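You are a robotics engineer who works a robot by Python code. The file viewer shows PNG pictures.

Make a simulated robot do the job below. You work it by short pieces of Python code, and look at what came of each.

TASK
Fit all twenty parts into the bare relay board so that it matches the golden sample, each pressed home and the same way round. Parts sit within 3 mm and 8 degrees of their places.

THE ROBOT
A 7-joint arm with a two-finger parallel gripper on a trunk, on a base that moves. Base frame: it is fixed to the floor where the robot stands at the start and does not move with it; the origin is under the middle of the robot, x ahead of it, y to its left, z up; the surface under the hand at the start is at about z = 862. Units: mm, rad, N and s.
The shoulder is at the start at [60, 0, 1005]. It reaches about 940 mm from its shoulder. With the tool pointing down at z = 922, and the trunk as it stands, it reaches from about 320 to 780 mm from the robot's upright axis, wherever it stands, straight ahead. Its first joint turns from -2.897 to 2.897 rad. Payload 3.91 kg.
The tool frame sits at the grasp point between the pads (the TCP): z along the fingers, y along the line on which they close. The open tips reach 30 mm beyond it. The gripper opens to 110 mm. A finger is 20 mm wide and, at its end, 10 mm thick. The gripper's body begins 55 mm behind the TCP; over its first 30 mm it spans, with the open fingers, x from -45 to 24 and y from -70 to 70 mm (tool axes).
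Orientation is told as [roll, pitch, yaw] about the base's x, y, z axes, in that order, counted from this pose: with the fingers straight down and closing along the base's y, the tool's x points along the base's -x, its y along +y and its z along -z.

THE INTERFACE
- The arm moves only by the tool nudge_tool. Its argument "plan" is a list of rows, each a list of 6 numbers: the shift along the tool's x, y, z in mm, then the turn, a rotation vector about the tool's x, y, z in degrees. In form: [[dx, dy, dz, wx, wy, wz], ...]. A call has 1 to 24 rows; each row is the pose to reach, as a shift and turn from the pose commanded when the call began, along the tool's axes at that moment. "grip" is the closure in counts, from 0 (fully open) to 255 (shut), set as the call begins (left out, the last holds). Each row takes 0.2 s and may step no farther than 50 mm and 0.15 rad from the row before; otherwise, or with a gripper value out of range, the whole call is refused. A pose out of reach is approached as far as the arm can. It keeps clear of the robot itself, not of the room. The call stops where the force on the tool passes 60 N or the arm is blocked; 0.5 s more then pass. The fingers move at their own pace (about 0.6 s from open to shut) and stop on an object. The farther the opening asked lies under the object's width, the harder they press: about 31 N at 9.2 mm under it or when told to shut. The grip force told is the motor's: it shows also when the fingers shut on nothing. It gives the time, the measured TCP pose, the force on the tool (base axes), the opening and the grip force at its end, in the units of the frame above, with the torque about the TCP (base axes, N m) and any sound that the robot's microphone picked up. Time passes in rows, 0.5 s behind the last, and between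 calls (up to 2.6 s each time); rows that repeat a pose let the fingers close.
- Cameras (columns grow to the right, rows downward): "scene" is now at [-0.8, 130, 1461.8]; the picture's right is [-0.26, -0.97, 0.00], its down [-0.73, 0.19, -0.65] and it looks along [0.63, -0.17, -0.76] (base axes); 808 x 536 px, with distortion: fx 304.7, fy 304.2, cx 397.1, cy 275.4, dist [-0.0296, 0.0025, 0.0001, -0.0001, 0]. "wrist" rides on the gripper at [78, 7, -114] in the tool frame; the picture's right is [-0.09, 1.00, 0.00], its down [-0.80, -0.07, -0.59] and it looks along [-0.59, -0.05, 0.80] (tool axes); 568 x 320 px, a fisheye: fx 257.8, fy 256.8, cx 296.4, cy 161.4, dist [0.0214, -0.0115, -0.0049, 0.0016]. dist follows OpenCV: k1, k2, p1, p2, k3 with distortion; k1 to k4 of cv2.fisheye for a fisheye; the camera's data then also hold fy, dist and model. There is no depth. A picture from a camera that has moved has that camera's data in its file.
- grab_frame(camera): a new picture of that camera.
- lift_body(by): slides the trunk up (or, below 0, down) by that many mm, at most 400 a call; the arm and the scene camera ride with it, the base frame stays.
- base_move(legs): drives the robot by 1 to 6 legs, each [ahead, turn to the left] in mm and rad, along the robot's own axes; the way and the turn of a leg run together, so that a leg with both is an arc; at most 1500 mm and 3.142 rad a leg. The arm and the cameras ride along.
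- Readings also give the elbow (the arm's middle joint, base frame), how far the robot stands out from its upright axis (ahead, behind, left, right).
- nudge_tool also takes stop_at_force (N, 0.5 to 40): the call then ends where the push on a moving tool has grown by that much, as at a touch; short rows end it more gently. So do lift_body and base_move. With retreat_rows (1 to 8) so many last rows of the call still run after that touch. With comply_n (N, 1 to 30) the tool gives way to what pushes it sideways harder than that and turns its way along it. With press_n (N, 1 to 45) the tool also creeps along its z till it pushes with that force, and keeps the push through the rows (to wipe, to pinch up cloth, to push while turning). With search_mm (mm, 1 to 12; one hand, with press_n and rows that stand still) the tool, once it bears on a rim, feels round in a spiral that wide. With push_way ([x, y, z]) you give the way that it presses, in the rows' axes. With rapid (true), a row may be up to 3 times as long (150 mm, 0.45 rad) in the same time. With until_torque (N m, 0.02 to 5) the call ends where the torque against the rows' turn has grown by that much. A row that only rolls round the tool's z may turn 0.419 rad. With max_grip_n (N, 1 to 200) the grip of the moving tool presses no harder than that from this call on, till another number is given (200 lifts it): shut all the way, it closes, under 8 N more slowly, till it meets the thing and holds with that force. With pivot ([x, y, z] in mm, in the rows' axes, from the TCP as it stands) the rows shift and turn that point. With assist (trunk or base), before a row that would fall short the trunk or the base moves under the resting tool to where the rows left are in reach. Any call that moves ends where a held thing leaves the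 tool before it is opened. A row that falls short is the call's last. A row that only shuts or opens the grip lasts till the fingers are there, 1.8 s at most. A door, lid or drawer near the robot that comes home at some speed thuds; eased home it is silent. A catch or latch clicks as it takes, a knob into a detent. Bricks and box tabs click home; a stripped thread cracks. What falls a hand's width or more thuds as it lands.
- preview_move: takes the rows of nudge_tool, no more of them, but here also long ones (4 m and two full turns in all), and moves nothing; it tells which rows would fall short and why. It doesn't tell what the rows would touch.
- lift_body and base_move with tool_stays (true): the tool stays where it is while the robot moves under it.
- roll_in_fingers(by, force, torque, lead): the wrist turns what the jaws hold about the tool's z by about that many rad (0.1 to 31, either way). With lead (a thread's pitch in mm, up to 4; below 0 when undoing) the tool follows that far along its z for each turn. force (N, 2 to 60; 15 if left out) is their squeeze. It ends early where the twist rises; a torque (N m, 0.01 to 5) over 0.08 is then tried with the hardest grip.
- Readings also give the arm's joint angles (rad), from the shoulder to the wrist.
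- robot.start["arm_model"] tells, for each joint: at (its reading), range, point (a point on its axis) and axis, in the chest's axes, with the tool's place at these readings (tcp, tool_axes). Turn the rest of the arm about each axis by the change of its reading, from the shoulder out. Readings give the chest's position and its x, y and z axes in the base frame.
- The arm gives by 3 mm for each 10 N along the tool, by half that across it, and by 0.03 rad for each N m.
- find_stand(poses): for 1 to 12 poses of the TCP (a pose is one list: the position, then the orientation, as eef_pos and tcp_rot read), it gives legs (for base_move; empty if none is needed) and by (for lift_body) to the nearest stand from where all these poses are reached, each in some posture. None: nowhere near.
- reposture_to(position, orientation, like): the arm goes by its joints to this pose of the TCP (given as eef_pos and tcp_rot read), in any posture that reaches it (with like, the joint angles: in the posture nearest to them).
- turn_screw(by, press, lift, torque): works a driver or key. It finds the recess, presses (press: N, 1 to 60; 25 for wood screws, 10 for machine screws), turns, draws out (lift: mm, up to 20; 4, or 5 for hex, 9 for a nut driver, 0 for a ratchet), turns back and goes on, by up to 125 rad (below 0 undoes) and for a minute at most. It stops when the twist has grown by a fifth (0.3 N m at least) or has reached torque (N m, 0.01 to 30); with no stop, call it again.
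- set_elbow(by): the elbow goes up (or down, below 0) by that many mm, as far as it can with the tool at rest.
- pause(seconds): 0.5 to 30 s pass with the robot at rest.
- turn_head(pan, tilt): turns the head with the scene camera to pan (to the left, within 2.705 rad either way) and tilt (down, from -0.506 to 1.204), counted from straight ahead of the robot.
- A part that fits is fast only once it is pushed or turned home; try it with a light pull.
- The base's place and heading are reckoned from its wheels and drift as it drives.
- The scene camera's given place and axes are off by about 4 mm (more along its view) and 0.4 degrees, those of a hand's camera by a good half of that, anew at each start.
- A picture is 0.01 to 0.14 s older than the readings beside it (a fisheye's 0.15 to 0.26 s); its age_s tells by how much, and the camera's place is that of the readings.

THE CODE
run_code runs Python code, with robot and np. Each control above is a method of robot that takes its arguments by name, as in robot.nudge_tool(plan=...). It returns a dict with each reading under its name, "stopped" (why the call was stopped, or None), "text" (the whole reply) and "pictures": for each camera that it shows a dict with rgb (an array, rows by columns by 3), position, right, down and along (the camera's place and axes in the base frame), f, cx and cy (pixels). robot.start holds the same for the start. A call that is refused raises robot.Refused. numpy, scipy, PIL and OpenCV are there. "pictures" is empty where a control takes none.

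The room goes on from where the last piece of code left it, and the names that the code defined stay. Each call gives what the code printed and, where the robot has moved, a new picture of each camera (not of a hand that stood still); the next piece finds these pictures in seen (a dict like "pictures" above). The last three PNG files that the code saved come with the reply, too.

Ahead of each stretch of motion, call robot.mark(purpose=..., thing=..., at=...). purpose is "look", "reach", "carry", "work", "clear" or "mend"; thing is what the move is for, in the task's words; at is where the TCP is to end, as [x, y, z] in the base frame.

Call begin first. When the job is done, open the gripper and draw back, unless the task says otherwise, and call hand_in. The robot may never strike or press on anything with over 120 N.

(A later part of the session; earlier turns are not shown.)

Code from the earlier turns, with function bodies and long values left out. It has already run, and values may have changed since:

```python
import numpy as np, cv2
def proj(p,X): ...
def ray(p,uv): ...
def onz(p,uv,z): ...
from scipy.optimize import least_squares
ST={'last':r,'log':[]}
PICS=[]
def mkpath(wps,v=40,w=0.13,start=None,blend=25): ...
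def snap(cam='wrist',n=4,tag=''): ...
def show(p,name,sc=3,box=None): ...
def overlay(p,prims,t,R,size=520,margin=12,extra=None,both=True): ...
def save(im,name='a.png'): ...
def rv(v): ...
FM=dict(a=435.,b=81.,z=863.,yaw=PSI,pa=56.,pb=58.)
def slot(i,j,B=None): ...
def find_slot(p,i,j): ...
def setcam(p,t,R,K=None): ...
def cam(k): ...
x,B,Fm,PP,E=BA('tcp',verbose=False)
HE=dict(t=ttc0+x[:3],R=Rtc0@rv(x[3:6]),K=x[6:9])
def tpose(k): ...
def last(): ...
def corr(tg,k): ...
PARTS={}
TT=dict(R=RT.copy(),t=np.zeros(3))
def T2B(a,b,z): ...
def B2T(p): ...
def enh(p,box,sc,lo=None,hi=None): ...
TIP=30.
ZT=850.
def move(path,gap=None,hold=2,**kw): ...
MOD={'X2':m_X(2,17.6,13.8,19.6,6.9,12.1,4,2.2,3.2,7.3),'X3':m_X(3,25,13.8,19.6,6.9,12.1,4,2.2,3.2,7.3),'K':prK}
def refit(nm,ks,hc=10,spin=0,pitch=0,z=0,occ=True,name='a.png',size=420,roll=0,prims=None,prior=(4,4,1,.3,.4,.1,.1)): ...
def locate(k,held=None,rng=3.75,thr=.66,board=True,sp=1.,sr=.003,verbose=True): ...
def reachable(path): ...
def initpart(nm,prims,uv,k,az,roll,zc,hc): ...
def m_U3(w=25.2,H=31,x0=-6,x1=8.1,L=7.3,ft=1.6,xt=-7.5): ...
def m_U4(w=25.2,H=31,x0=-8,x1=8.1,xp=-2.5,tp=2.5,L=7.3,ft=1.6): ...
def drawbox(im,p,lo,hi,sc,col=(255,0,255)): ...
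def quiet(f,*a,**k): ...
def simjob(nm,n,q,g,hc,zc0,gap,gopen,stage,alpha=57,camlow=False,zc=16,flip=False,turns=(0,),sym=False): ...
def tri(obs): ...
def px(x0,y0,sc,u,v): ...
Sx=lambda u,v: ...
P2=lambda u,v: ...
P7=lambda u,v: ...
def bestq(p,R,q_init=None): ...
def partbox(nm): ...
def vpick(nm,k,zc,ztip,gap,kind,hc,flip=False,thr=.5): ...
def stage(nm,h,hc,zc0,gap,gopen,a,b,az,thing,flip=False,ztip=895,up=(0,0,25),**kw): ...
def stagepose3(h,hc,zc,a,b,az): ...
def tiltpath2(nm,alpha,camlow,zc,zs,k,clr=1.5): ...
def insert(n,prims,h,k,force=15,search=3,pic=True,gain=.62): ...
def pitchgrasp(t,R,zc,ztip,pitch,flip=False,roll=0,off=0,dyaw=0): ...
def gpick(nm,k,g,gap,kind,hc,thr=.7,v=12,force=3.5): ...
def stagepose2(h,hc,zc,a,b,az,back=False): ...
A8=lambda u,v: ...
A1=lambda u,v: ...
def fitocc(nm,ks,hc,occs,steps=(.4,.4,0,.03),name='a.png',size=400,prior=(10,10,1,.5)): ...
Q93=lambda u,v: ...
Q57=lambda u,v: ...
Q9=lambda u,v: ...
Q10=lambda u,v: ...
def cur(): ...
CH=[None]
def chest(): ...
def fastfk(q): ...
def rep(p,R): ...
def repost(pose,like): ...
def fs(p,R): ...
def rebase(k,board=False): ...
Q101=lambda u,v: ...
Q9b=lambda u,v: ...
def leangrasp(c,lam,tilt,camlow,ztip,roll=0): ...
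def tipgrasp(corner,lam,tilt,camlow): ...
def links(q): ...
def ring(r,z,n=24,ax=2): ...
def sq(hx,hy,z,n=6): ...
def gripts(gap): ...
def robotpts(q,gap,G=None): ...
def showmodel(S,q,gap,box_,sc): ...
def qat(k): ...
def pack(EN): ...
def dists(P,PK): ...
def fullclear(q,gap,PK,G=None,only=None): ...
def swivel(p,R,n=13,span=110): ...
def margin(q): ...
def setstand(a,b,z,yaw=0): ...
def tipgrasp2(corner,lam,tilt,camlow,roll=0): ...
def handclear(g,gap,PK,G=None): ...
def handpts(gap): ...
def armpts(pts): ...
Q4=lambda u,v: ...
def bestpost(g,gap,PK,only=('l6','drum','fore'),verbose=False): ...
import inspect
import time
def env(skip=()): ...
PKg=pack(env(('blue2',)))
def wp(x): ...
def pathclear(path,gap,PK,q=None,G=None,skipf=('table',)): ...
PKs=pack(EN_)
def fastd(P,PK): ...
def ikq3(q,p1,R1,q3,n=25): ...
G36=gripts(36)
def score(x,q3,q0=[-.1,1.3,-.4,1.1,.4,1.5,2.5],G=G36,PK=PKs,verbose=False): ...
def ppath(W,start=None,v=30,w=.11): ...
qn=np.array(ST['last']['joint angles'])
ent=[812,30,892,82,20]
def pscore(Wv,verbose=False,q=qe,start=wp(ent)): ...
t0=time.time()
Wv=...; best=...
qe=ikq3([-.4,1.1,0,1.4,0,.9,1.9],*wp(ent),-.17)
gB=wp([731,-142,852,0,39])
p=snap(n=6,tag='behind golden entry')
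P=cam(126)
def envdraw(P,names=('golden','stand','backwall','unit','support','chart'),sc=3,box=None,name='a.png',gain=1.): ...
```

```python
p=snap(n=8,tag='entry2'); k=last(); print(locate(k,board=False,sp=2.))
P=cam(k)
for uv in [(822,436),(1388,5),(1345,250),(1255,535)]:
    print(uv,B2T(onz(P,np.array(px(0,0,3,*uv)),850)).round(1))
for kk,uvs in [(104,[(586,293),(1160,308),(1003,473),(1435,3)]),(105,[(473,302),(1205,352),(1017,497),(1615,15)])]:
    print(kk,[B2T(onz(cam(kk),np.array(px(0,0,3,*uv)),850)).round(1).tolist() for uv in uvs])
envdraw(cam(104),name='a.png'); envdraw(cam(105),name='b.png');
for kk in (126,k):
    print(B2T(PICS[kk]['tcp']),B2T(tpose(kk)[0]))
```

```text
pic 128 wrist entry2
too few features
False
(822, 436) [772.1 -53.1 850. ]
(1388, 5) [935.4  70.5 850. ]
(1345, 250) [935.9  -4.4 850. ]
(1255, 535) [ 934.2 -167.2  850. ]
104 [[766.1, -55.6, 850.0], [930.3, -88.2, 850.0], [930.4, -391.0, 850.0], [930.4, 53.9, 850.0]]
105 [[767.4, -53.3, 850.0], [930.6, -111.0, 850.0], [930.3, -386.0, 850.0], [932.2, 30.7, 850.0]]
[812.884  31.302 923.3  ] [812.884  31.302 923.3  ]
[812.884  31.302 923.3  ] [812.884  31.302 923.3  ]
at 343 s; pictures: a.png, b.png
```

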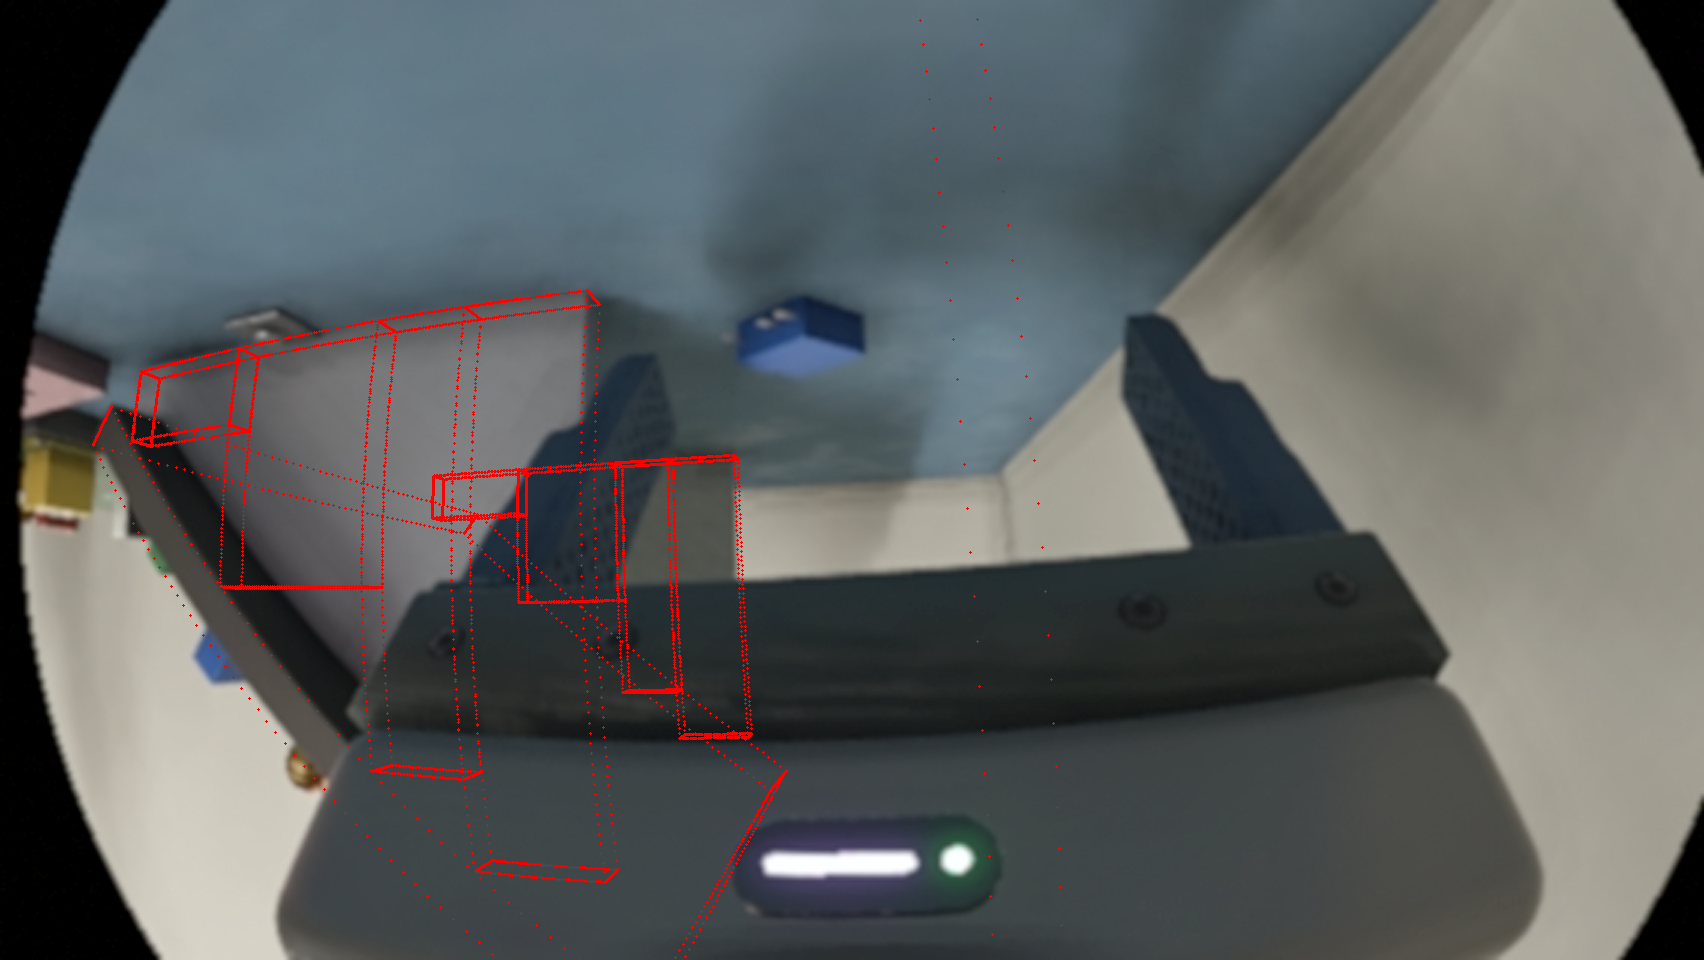

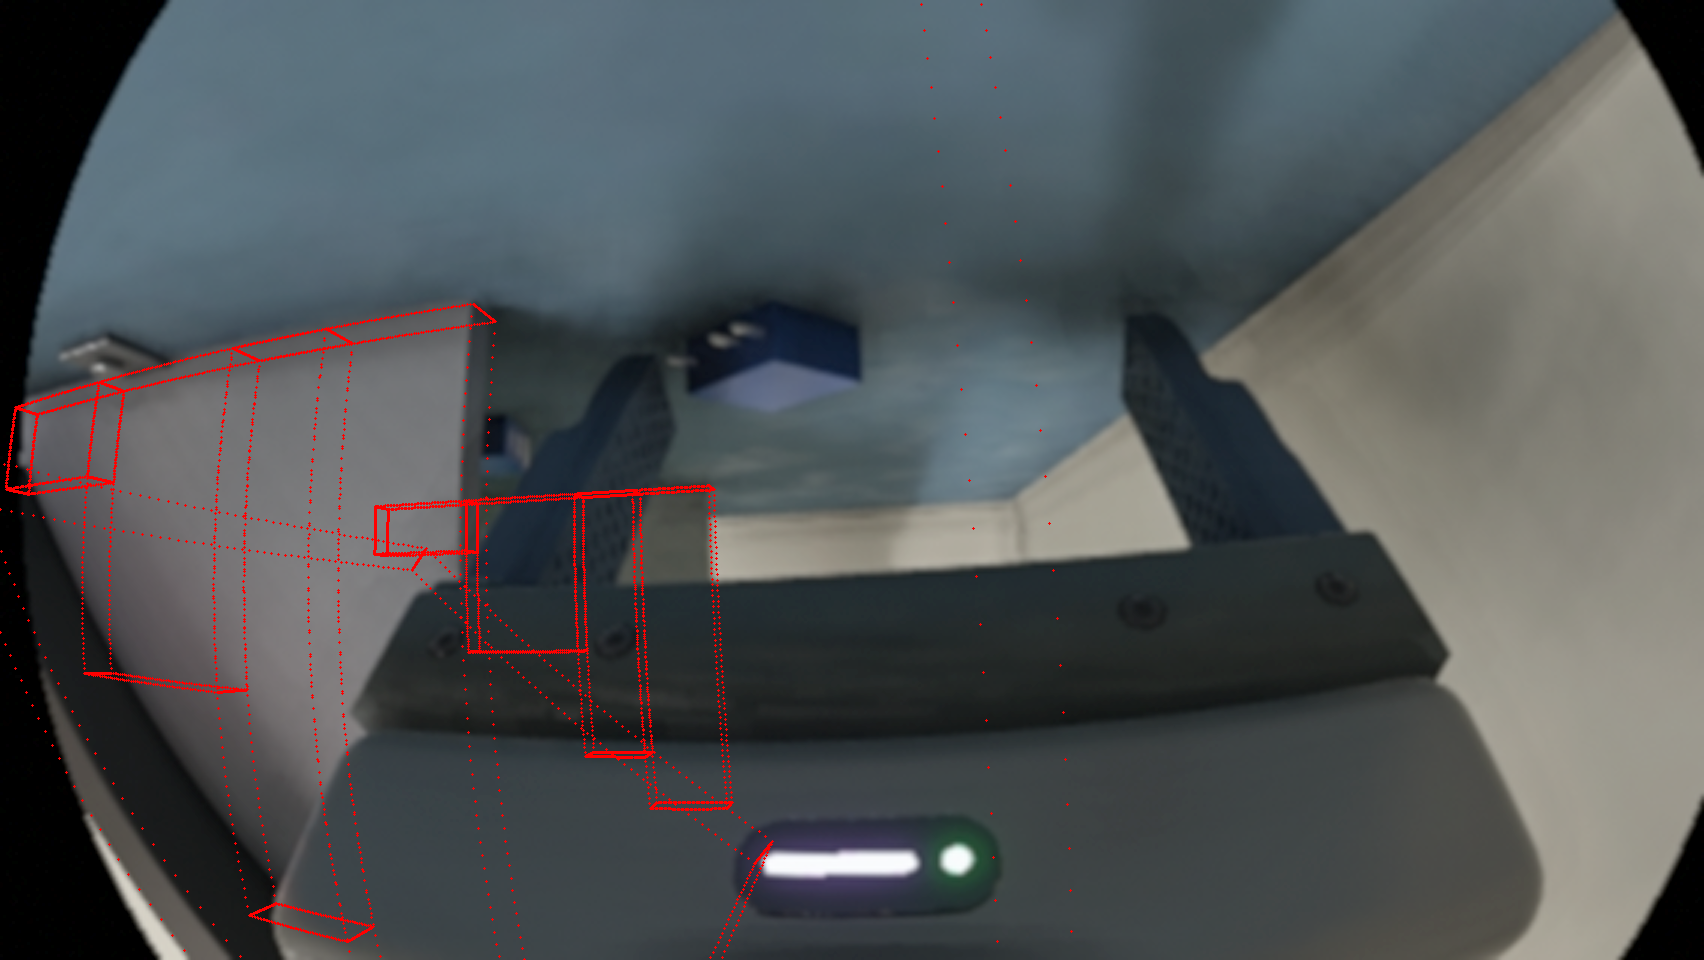

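```python
P=cam(128)
print('bolt 104',B2T(onz(cam(104),np.array(px(0,0,3,268,331)),854)).round(1),'105',B2T(onz(cam(105),np.array(px(0,0,3,102,362)),854)).round(1),'128',B2T(onz(P,np.array(px(0,0,3,546,464)),854)).round(1))
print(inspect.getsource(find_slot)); print(FM)
im=cv2.resize(P['rgb'][40:220,0:200],None,fx=6,fy=6,interpolation=cv2.INTER_CUBIC)
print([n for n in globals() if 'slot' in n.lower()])
save(im,'a.png')
```

```text
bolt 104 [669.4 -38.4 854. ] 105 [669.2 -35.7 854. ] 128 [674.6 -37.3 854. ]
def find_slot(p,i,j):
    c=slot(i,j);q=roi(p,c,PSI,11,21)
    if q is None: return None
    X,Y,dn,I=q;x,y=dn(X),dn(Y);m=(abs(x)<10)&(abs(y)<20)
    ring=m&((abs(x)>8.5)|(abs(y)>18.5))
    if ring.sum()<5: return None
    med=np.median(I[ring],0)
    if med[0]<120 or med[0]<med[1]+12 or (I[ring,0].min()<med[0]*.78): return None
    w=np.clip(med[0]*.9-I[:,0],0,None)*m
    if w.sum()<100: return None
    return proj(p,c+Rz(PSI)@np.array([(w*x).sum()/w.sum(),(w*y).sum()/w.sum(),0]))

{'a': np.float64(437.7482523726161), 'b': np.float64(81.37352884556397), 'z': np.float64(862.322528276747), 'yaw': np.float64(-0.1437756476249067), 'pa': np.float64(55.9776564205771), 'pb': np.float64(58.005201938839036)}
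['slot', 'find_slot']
at 343 s; pictures: a.png
```

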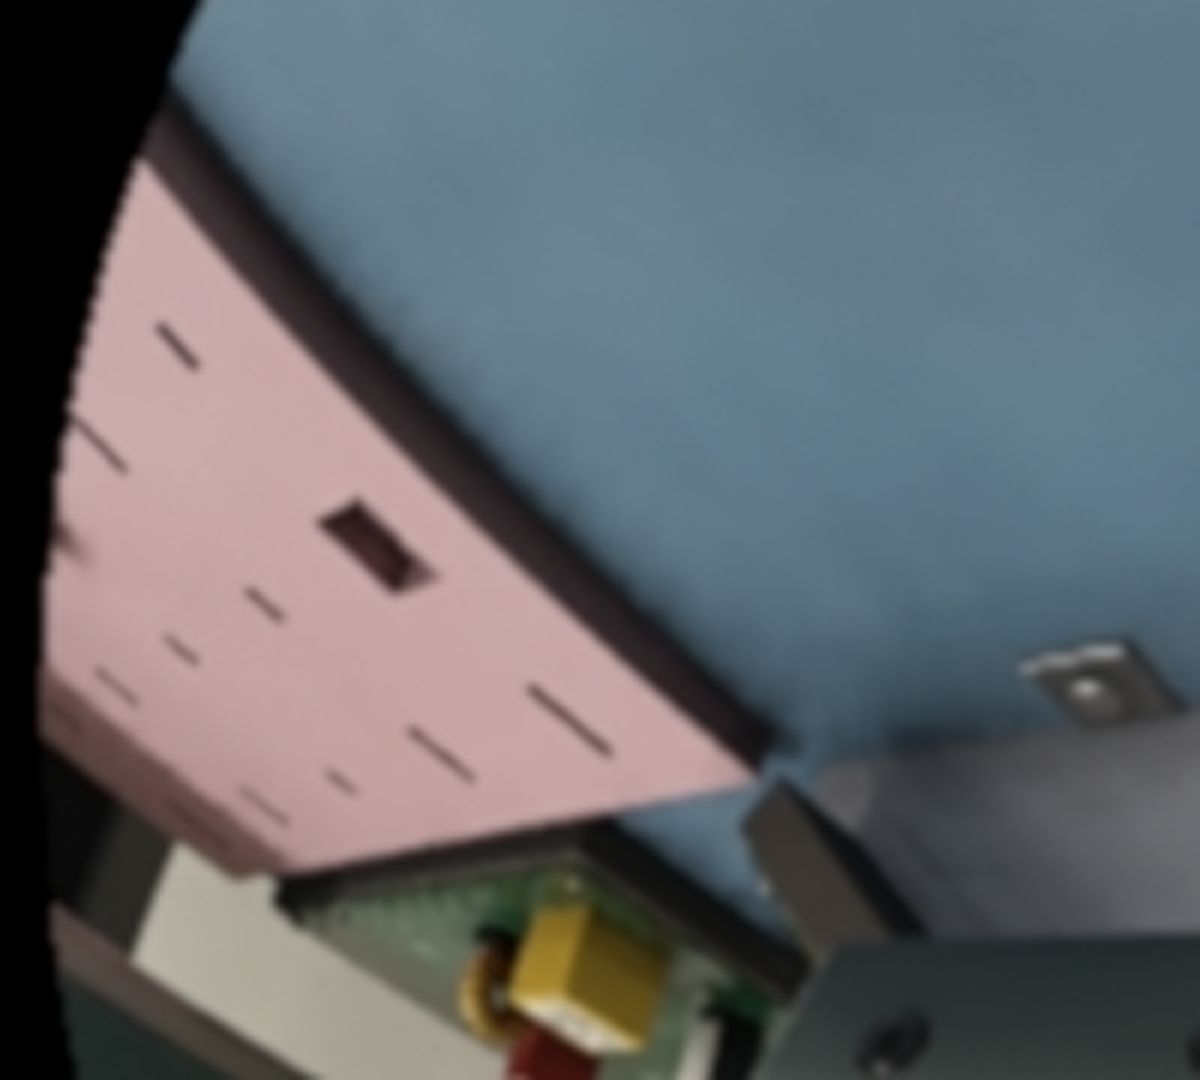

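```python
pts={(0,1):(178,345),(0,3):(570,720),(1,2):(265,605),(1,3):(442,755),(2,2):(182,650),(2,3):(341,782),(3,3):(262,807),(3,2):(117,688)}
for ij,uv in pts.items():
    X=B2T(onz(P,np.array(px(0,40,6,*uv)),FM['z'])); print(ij,B2T(slot(*ij)).round(1),X.round(1))
```

```text
(0, 1) [549.9 109.7 862.3] [563.7 108.4 862.3]
(0, 3) [549.2  -6.3 862.3] [561.3  -4.4 862.3]
(1, 2) [493.6  52.  862.3] [508.2  52.6 862.3]
(1, 3) [493.2  -6.  862.3] [507.   -3.9 862.3]
(2, 2) [437.6  52.4 862.3] [454.8  53.3 862.3]
(2, 3) [437.2  -5.6 862.3] [453.2  -2.6 862.3]
(3, 3) [381.3  -5.3 862.3] [398.1  -2.5 862.3]
(3, 2) [381.6  52.7 862.3] [400.2  53.8 862.3]
at 343 s; pictures: none, as the robot has not moved
```

```python
def pnp2(k,pts,lines=(),sp=3.,sr=.006):
    """pts: (base xyz, uv, sigma px); lines: (uv, z, axis, value, sigma mm) in table terms"""
    p=PICS[k]
    def f(e):
        R=rv(e[3:])@p['R']; q=setcam(p,p['tcp']+e[:3]+R@HE['t'],R@HE['R'],HE['K'])
        r=[(proj(q,np.array(X))-np.array(uv))/s for X,uv,s in pts]+[[(B2T(onz(q,np.array(uv,float),z))[ax]-val)/s] for uv,z,ax,val,s in lines]
        return np.r_[np.concatenate(r),e[:3]/sp,e[3:]/sr]
    o=least_squares(f,np.zeros(6),loss='soft_l1',x_scale=[1,1,1,.003,.003,.003]); E[k]=o.x
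    print('pnp2',k,'shift (table)',(TT['R'].T@o.x[:3]).round(2),'turn mrad',(TT['R'].T@o.x[3:]*1e3).round(1),'res',o.fun[:-6].round(1))
pp=[(slot(*ij),px(0,40,6,*uv),.5) for ij,uv in pts.items()]+[(T2B(669.3,-37.2,854),px(0,0,3,546,464),1.),(T2B(766.7,-54.2,850),px(0,0,3,822,436),1.)]
pnp2(128,pp,[(px(0,0,3,*uv),850,0,930.6,1.) for uv in[(1388,5),(1345,250),(1255,535)]])
print({k:(TT['R'].T@E[k][:3]).round(1).tolist()+(TT['R'].T@E[k][3:]*1e3).round(1).tolist() for k in sorted(E) if k>=98})
```

```text
pnp2 128 shift (table) [-4.69  2.35  2.05] turn mrad [3.  6.  2.7] res [-1.1  0.4 -0.2  0.3 -0.4 -0.1 -0.1 -0.  -0.3  0.   0.5  0.2  0.6 -0.4  0.  -0.4  1.3 -0.9  0.7  0.5  0.5  1.1 -0.5]
{101: [-0.2, 0.2, -0.4, -0.2, 0.3, -0.6], 103: [-0.1, 0.0, -0.5, -0.2, 0.4, 0.4], 109: [-1.0, -0.2, 0.4, 0.2, -1.3, -0.1], 114: [-0.2, 0.9, 1.0, 0.2, 2.2, 0.0], 115: [-0.7, 1.0, 0.8, 0.0, 2.0, -1.7], 116: [-0.1, -0.5, 0.1, 0.2, 0.1, 0.1], 118: [-0.1, 1.3, -0.7, 0.2, -0.7, -1.9], 123: [0.2, -0.2, -0.3, -0.3, -0.5, 0.9], 124: [-0.1, -0.4, 0.3, -0.8, 0.1, -0.1], 128: [-4.7, 2.3, 2.1, 3.0, 6.0, 2.7]}
at 343 s; pictures: none, as the robot has not moved
```

```python
path=mkpath([corr(wp(x),128) for x in Wv[:3]],v=26,w=.1)
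if reachable(path):
    r=move(path,gap=40)
    p=snap(n=8,tag='behind golden mid'); k=last(); E[k]=E[128].copy(); envdraw(cam(k),gain=1.2)
    print(fullclear(np.array(r['joint angles']),40,PKs)[:5])
```

```text
t 345.6 pos [778.3, -284.0, 893.6] rot [0.018, -0.612, -2.249] F [-0.28, 0.17, -0.06] T [-0.06, 0.02, 0.02] gap 39.6 gf 0.0 stop None
   q [-0.068, 1.201, -0.367, 1.161, -0.248, 1.073, 2.143] elbow [592.1, -63.2, 1266.2]
   >> joints allow a turn about the tool's z of: [1.396, -5.585]
pic 129 wrist behind golden mid
[(13.4, 'finger', 'table'), (19.2, 'cam', 'backwall'), (21.3, 'body', 'golden'), (23.4, 'drum', 'backwall'), (30.6, 'wrist', 'golden')]
at 346 s; pictures: scene, wrist, a.png
```

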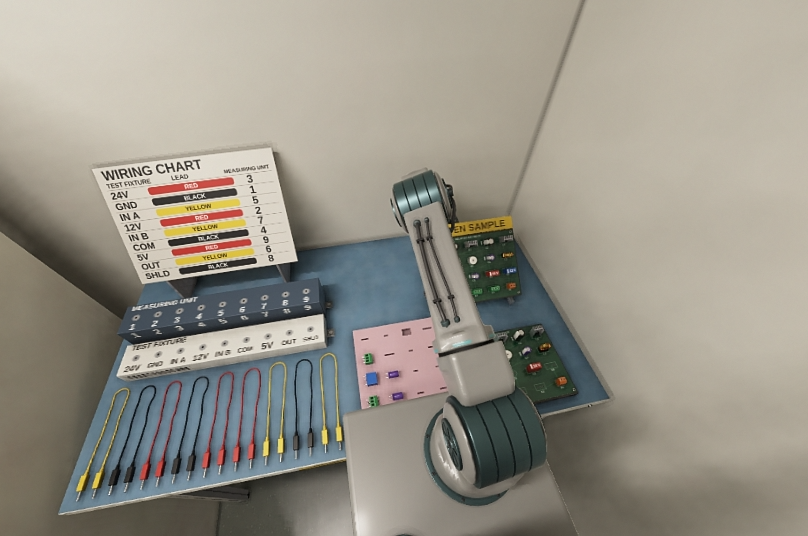

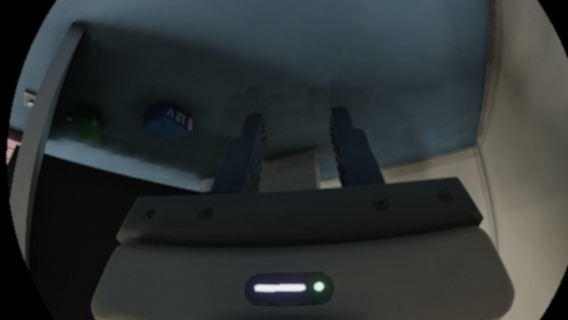

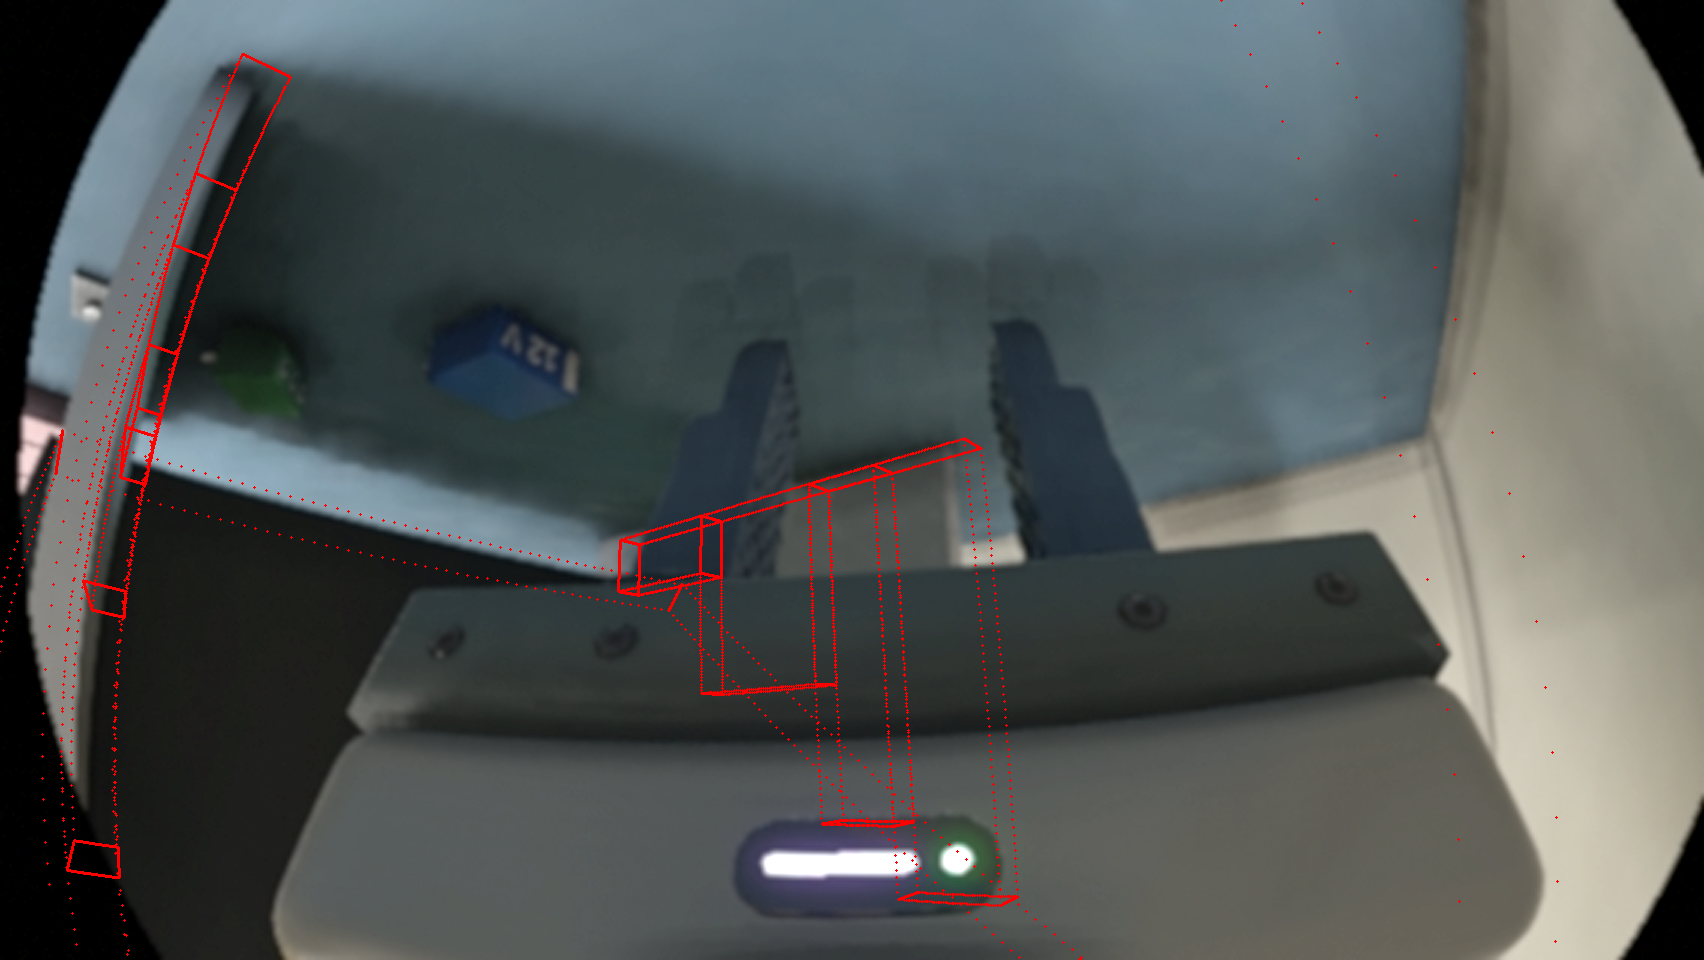

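```python
k=129; del E[k]; P=cam(k)
for nm,uv,z in [('left stand rear outer',(218,68),850),('rear inner',(255,83),850),('bolt',(92,308),854),('right stand rear',(944,447),850),('corner',(1427,433),850),('wall',(1465,10),850),('wall',(1455,250),850),('rwall',(1150,505),850),('green',(258,372),857),('blue',(503,365),856.3)]:
    print(nm,B2T(onz(P,np.array(px(0,0,3,*uv)),z)).round(1))
p=snap(n=16,tag='behind golden mid 2'); 
save(enh(p,(40,60,220,170),9,lo=0,hi=90),'a.png')
save(enh(p,(10,0,130,120),9,lo=0,hi=150),'b.png')
```

```text
left stand rear outer [769.7 -53.5 850. ]
rear inner [770.2 -61.1 850. ]
bolt [673.2 -38.  854. ]
right stand rear [ 765.1 -278.2  850. ]
corner [ 929.3 -403.6  850. ]
wall [ 930.6 -168.2  850. ]
wall [ 929.8 -249.6  850. ]
rwall [ 799.2 -407.6  850. ]
green [676.3 -89.8 857. ]
blue [ 724.3 -141.8  856.3]
pic 130 wrist behind golden mid 2
at 346 s; pictures: a.png, b.png
```

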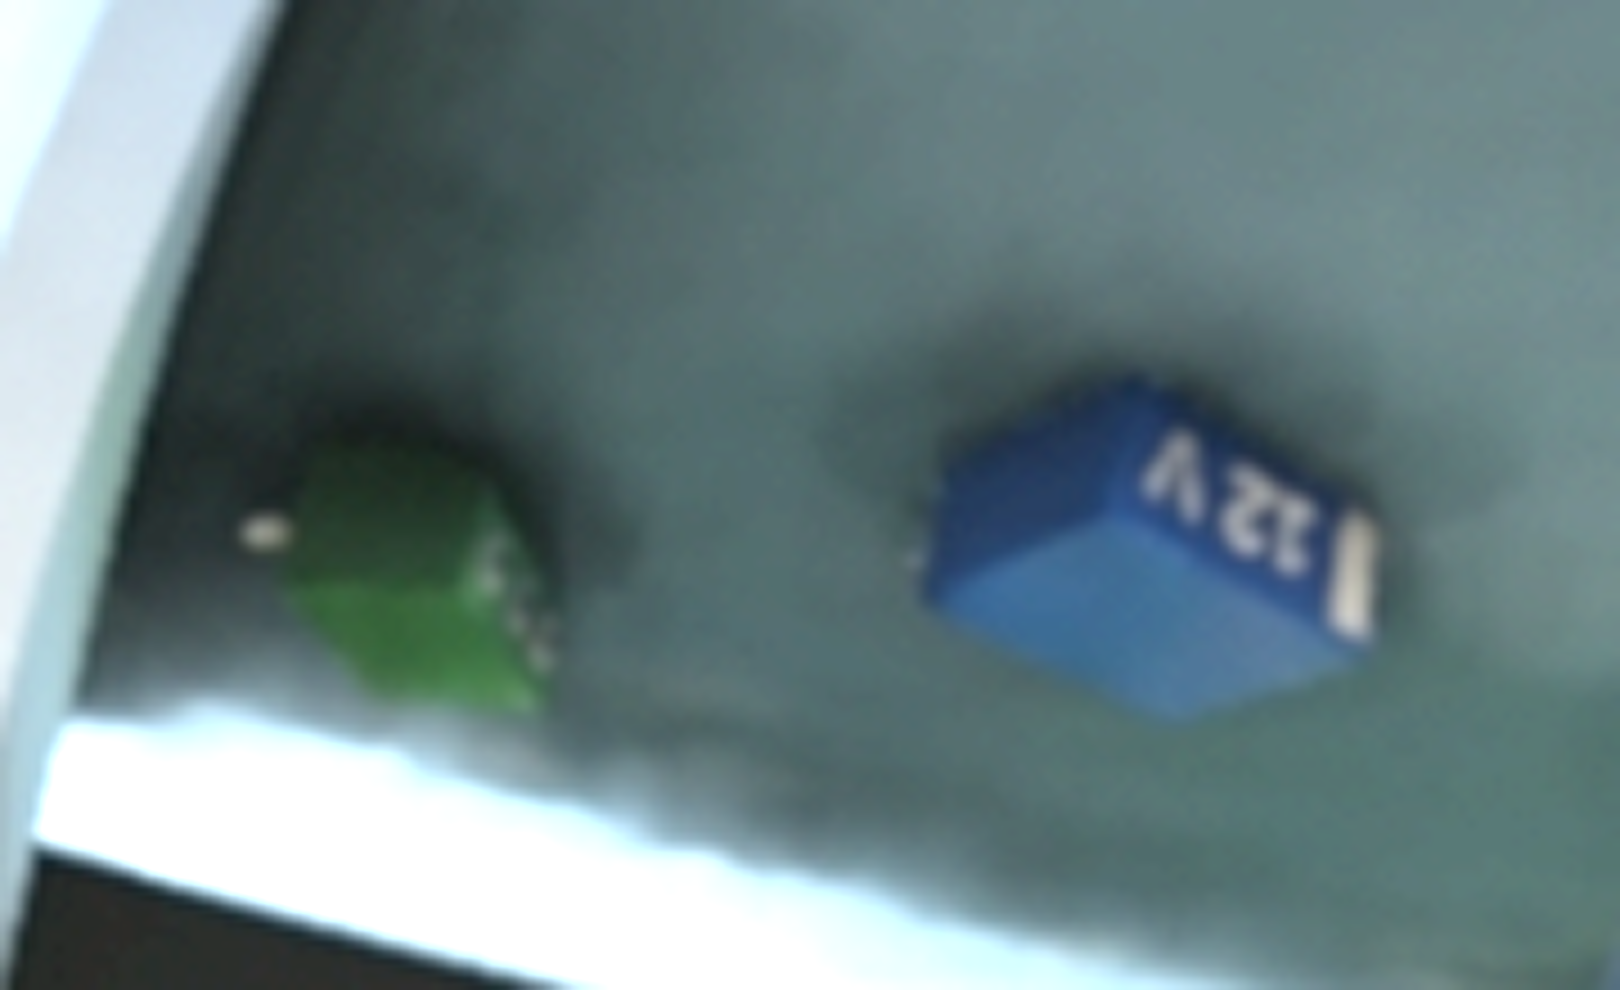

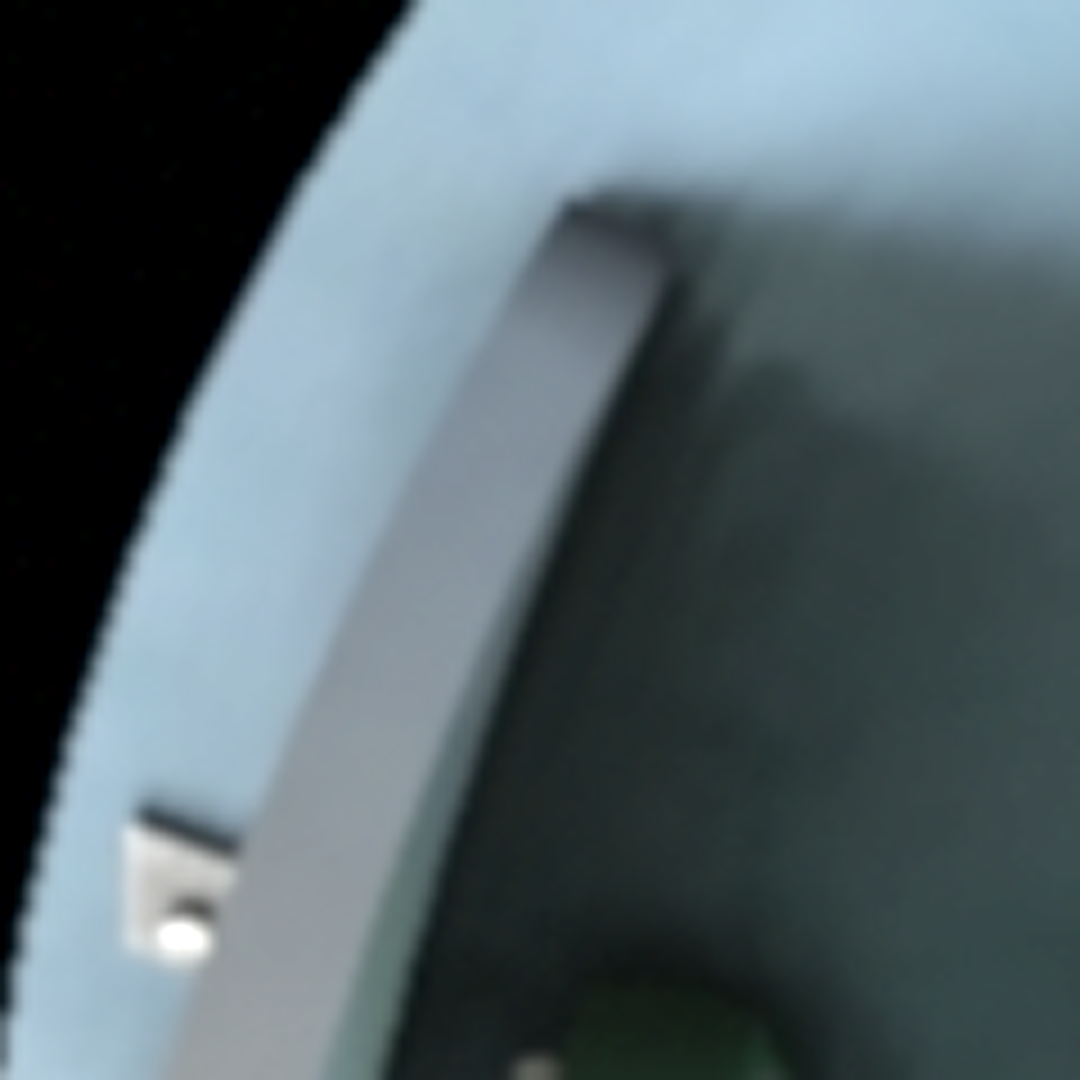

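```python
print(list(MOD))
k=130
initpart('green3',PARTS['green2']['prims'],px(40,60,9,420,570),k,-35,np.pi,ZT+6.9,10)
initpart('blue2',PARTS['blue1']['prims'],px(40,60,9,1150,550),k,-8,np.pi,ZT+6.3,12)
def eoverlay(k,nm,size=500,g=2.6):
    P=dict(cam(k)); P['rgb']=np.clip(P['rgb']*g,0,255).astype(np.uint8); Q=PARTS[nm]; return overlay(P,Q['prims'],Q['t'],Q['R'],size=size,margin=7)
a0=[eoverlay(k,n) for n in('green3','blue2')]
refit('green3',[k],hc=10,name=None); refit('blue2',[k],hc=12,name=None)
a1=[eoverlay(k,n) for n in('green3','blue2')]
save(np.vstack([np.hstack([a0[i],a1[i][:,500:]]) for i in(0,1)]),'a.png')
```

```text
['X2', 'X3', 'K', 'CS', 'CB', 'L', 'U']
green3 moved [ 2.199 -2.316  0.   ] az -12.8 spin 0.0 pitch 0.0 roll 0.0 sd [1.1 0.  0.  0. ] cost 11 | c [680.3 -91.9 856.9] az -47.8 y axis up 0.0 back up
blue2 moved [-1.381 -0.973  0.   ] az -8.8 spin 0.0 pitch 0.0 roll 0.0 sd [0.7 0.  0.  0. ] cost 9 | c [ 724.  -142.5  856.3] az -16.8 y axis up 0.0 back up
at 346 s; pictures: a.png
```

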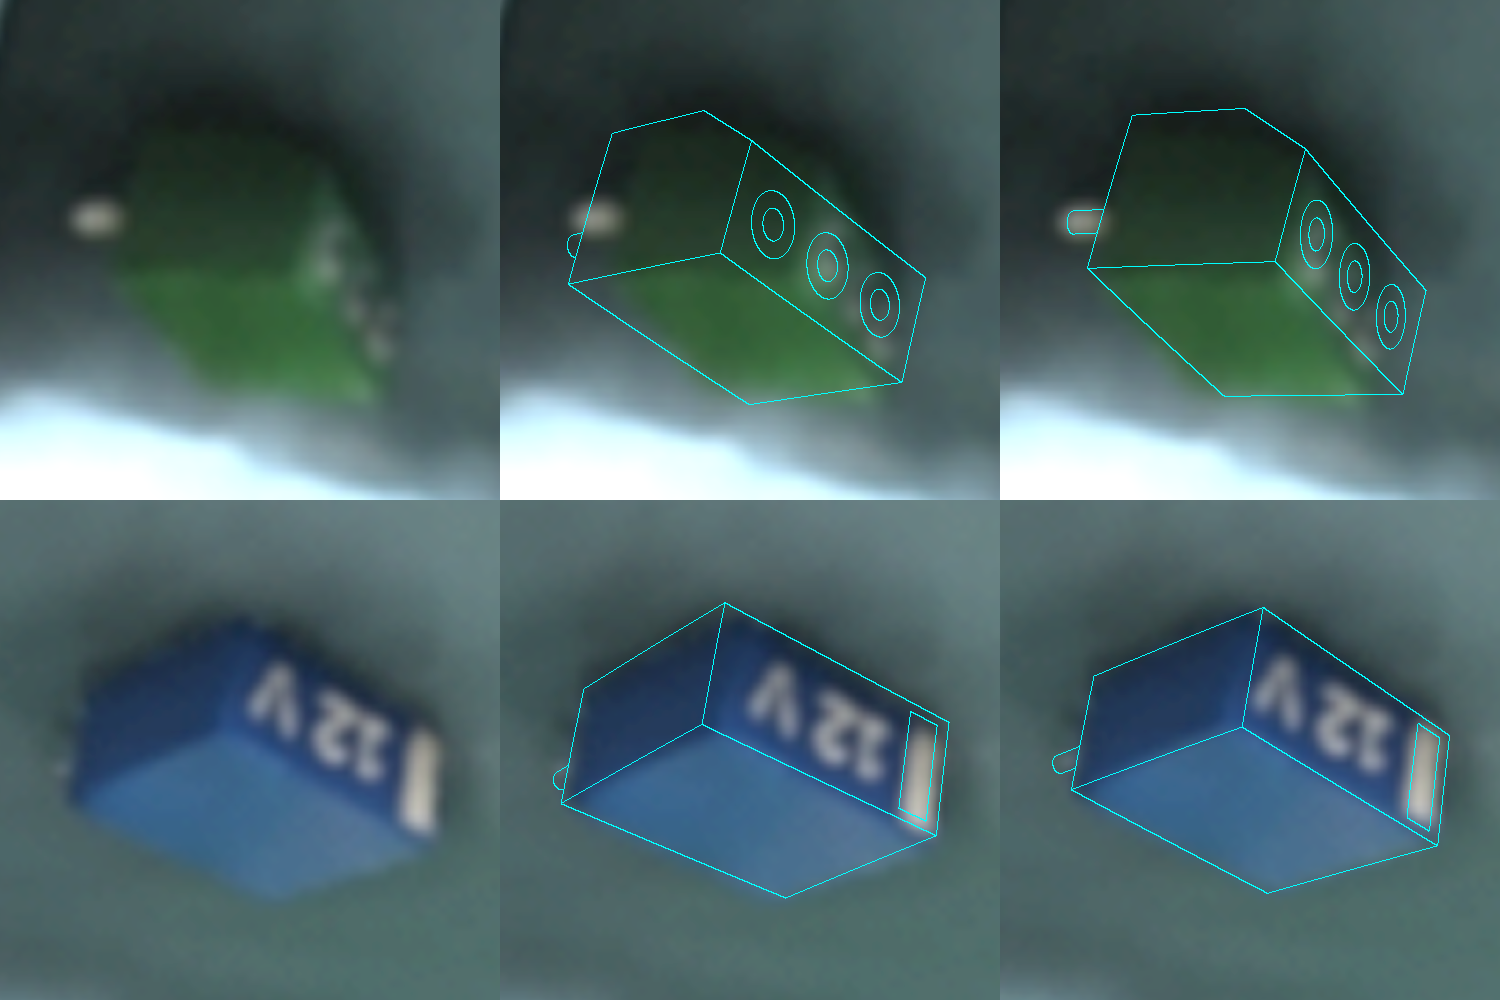

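```python
st=robot.start; q0_=np.array(st['joint angles']); print(q0_, st['chest position'], st['stands out'] if 'stands out' in st else None)
print(sorted(set(tuple(l['stands out']) for l in ST['log'] if 'stands out' in l))[:5])
CH[0]=(np.array(st['chest position'],float),np.array(st['chest axes']).T)
RP=robotpts(q0_,110); p_,R_,pts_,W_,F5_,F6_=links(q0_); CH[0]=None
print('upper',np.linalg.norm(pts_[3]-pts_[1]),'fore',np.linalg.norm(pts_[5]-pts_[3]))
P1=PICS[1]; box=(430,0,700,230); sc=5
im=cv2.resize(P1['rgb'][box[1]:box[3],box[0]:box[2]],None,fx=sc,fy=sc,interpolation=cv2.INTER_CUBIC); raw=im.copy()
for n,c in(('fore',(255,0,0)),('drum',(0,0,255)),('l6',(0,200,0)),('wrist',(255,0,255))):
    for u in proj(P1,RP[n]): cv2.circle(im,(int((u[0]-box[0]+.5)*sc),int((u[1]-box[1]+.5)*sc)),1,c,-1)
save(im,'a.png'); save(raw,'b.png')
```

```text
[ 0.185 -0.086 -0.147  1.89  -0.012  1.337 -0.328] [0.2, -1.0, 1003.8] [443.0, 250.0, 258.0, 258.0]
[(297.0, 250.0, 258.0, 381.0), (298.0, 250.0, 258.0, 383.0), (298.0, 250.0, 258.0, 385.0), (300.0, 250.0, 258.0, 383.0), (310.0, 250.0, 258.0, 319.0)]
upper 381.87156973550174 fore 352.02372216496553
at 346 s; pictures: a.png, b.png
```

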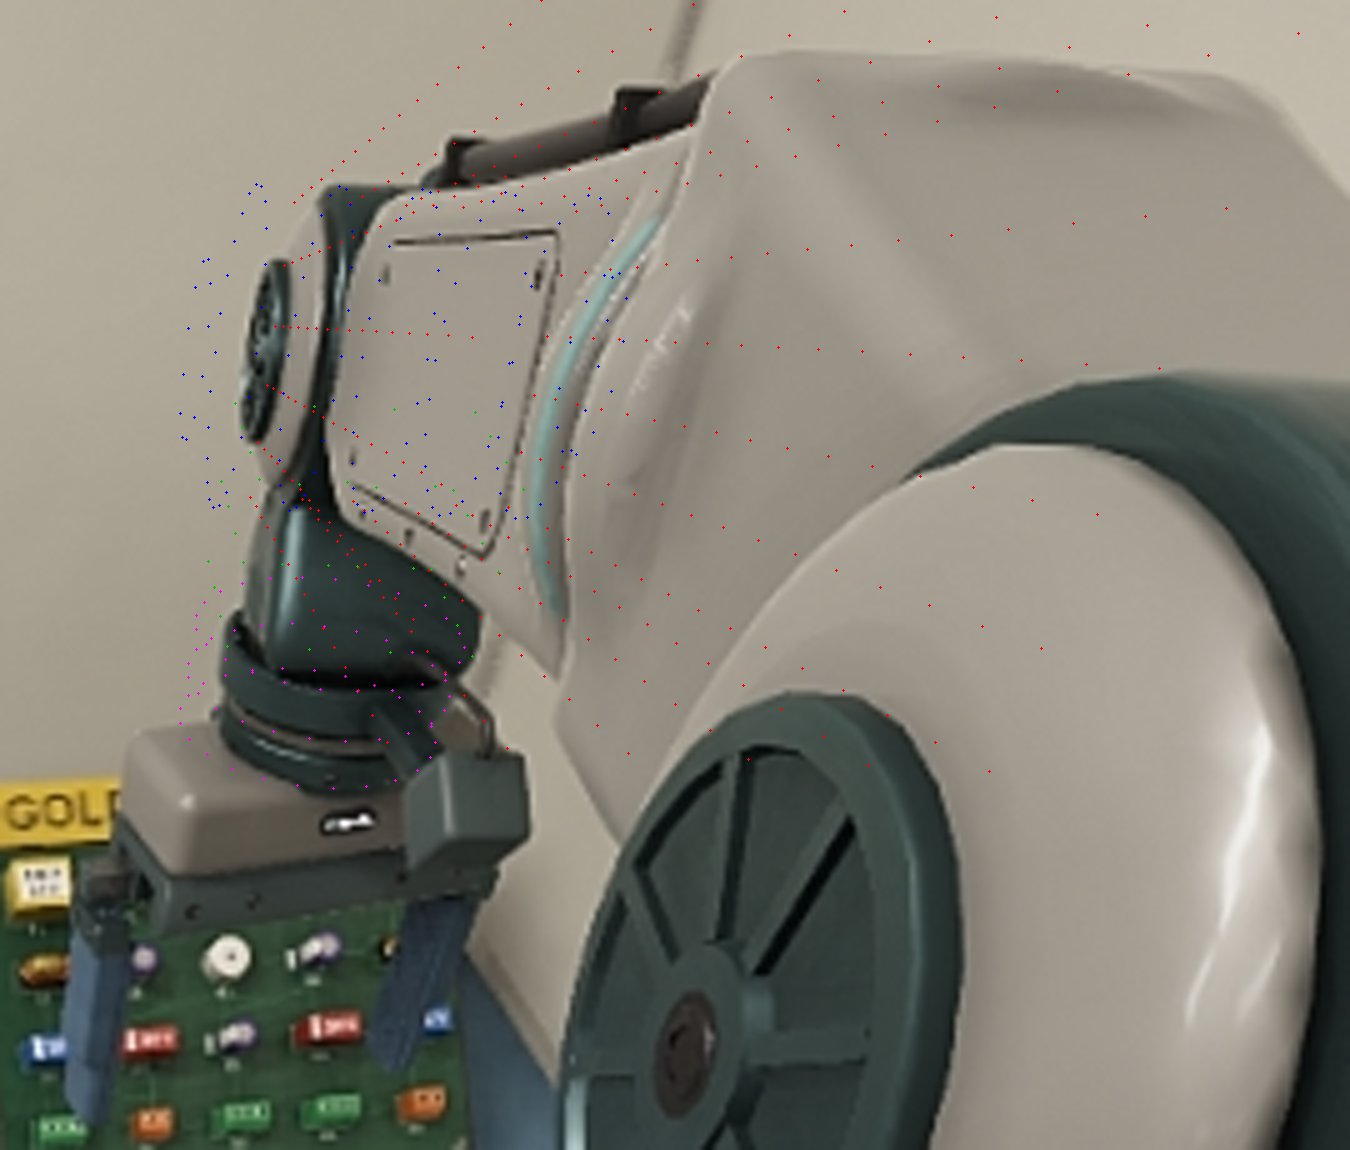

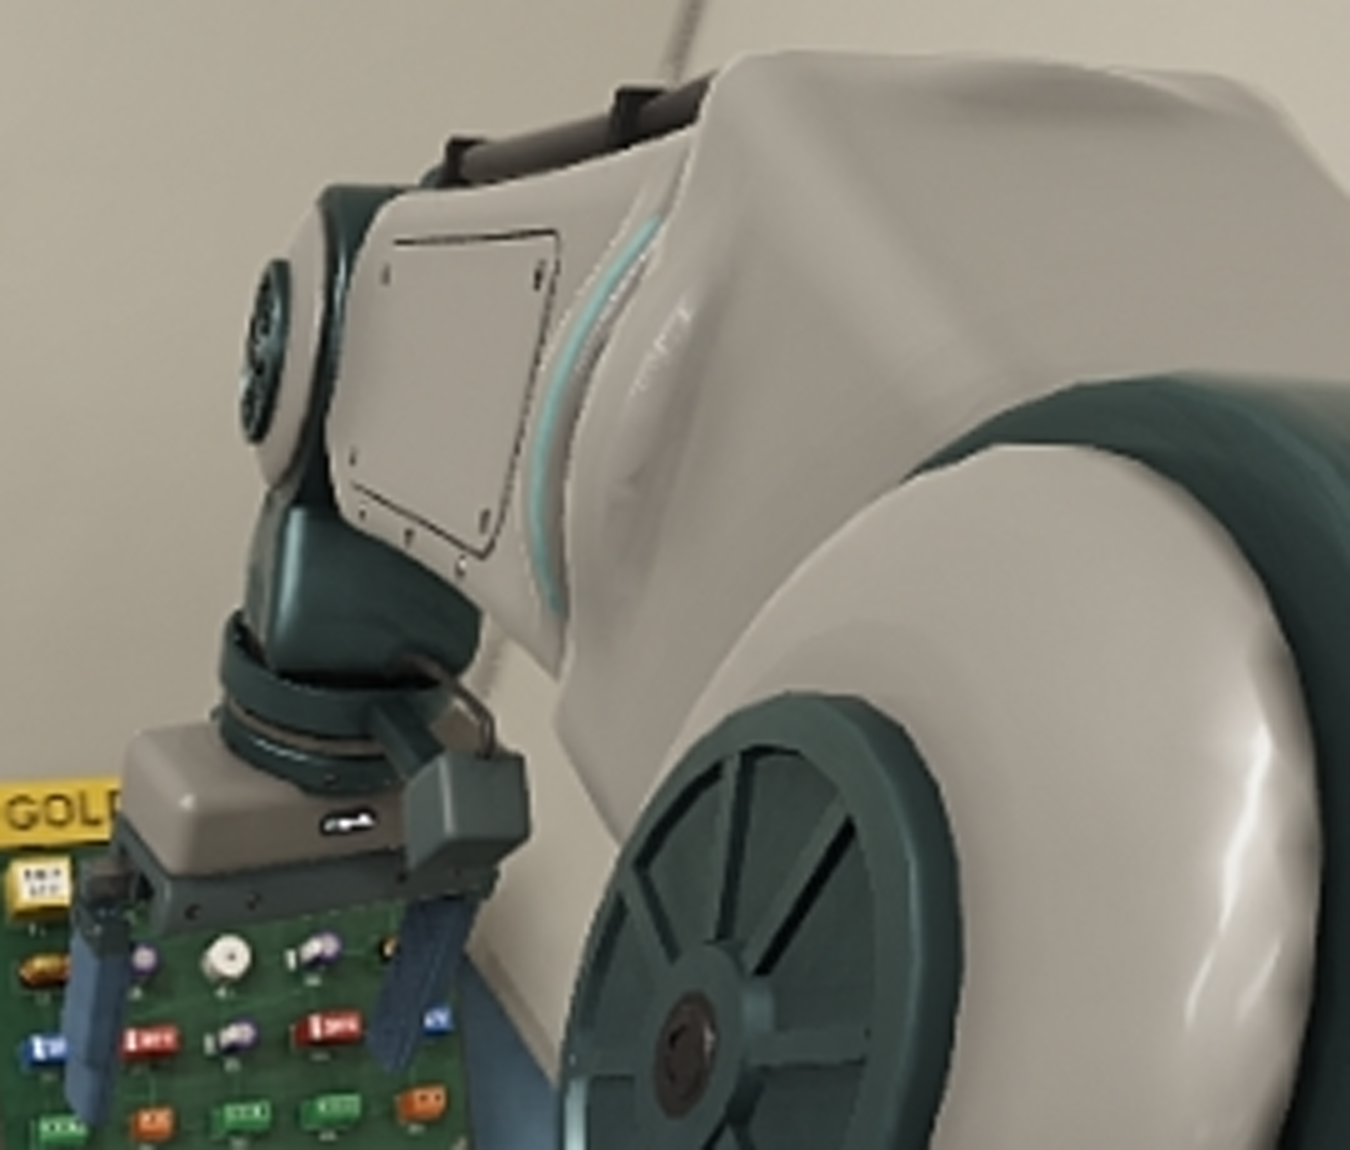

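```python
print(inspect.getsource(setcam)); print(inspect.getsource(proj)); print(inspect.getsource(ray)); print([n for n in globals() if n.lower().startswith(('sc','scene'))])
sl={(0,0):(723,523),(0,1):(767,519),(0,3):(851,513),(1,0):(725,554),(1,1):(770,550),(1,2):(814,546),(1,3):(858,543),(2,0):(727,589),(2,1):(774,584),(2,2):(820,580),(2,3):(866,576),(3,0):(729,627),(3,1):(778,622),(3,2):(826,617),(3,3):(875,612),(4,0):(731,669),(4,1):(783,663),(4,2):(834,658),(4,3):(885,653)}
for ij,uv in list(sl.items())[::4]: print(ij,np.array(px(0,0,2,*uv)),proj(P1,slot(*ij)))
show(PICS[110],'a.png',2); show(PICS[16],'b.png',2); show(PICS[102],'c.png',2)
```

```text
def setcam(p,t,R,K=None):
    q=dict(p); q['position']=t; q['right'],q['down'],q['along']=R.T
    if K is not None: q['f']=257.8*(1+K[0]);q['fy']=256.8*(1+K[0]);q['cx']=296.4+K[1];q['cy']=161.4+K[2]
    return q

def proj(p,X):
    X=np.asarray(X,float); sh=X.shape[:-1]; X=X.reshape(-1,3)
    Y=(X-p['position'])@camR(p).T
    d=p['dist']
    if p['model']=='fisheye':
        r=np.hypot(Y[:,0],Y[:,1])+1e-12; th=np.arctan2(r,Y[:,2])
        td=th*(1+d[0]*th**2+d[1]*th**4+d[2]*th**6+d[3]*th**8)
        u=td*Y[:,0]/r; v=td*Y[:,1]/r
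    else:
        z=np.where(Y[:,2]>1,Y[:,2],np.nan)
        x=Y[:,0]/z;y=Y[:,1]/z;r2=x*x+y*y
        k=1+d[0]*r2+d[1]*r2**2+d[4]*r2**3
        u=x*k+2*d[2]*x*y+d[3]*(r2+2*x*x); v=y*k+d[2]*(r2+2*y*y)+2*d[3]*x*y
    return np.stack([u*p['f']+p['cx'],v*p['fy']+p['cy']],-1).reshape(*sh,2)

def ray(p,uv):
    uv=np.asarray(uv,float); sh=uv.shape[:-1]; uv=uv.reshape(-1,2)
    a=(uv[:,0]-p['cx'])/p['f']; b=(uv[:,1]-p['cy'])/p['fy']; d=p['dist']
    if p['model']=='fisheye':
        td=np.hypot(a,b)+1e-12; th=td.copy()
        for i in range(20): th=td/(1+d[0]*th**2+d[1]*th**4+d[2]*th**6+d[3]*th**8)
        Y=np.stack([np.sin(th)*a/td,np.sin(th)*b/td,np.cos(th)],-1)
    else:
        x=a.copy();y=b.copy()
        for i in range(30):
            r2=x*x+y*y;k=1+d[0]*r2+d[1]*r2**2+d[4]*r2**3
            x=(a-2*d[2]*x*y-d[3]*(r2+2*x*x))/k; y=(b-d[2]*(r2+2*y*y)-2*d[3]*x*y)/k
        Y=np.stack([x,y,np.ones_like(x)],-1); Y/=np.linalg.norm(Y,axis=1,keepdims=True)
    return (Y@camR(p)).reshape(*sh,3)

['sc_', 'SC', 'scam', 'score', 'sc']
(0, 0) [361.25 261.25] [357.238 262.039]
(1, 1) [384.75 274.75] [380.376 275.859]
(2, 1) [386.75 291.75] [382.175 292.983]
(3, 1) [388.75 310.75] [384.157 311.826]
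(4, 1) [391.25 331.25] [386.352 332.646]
at 346 s; pictures: a.png, b.png, c.png
```

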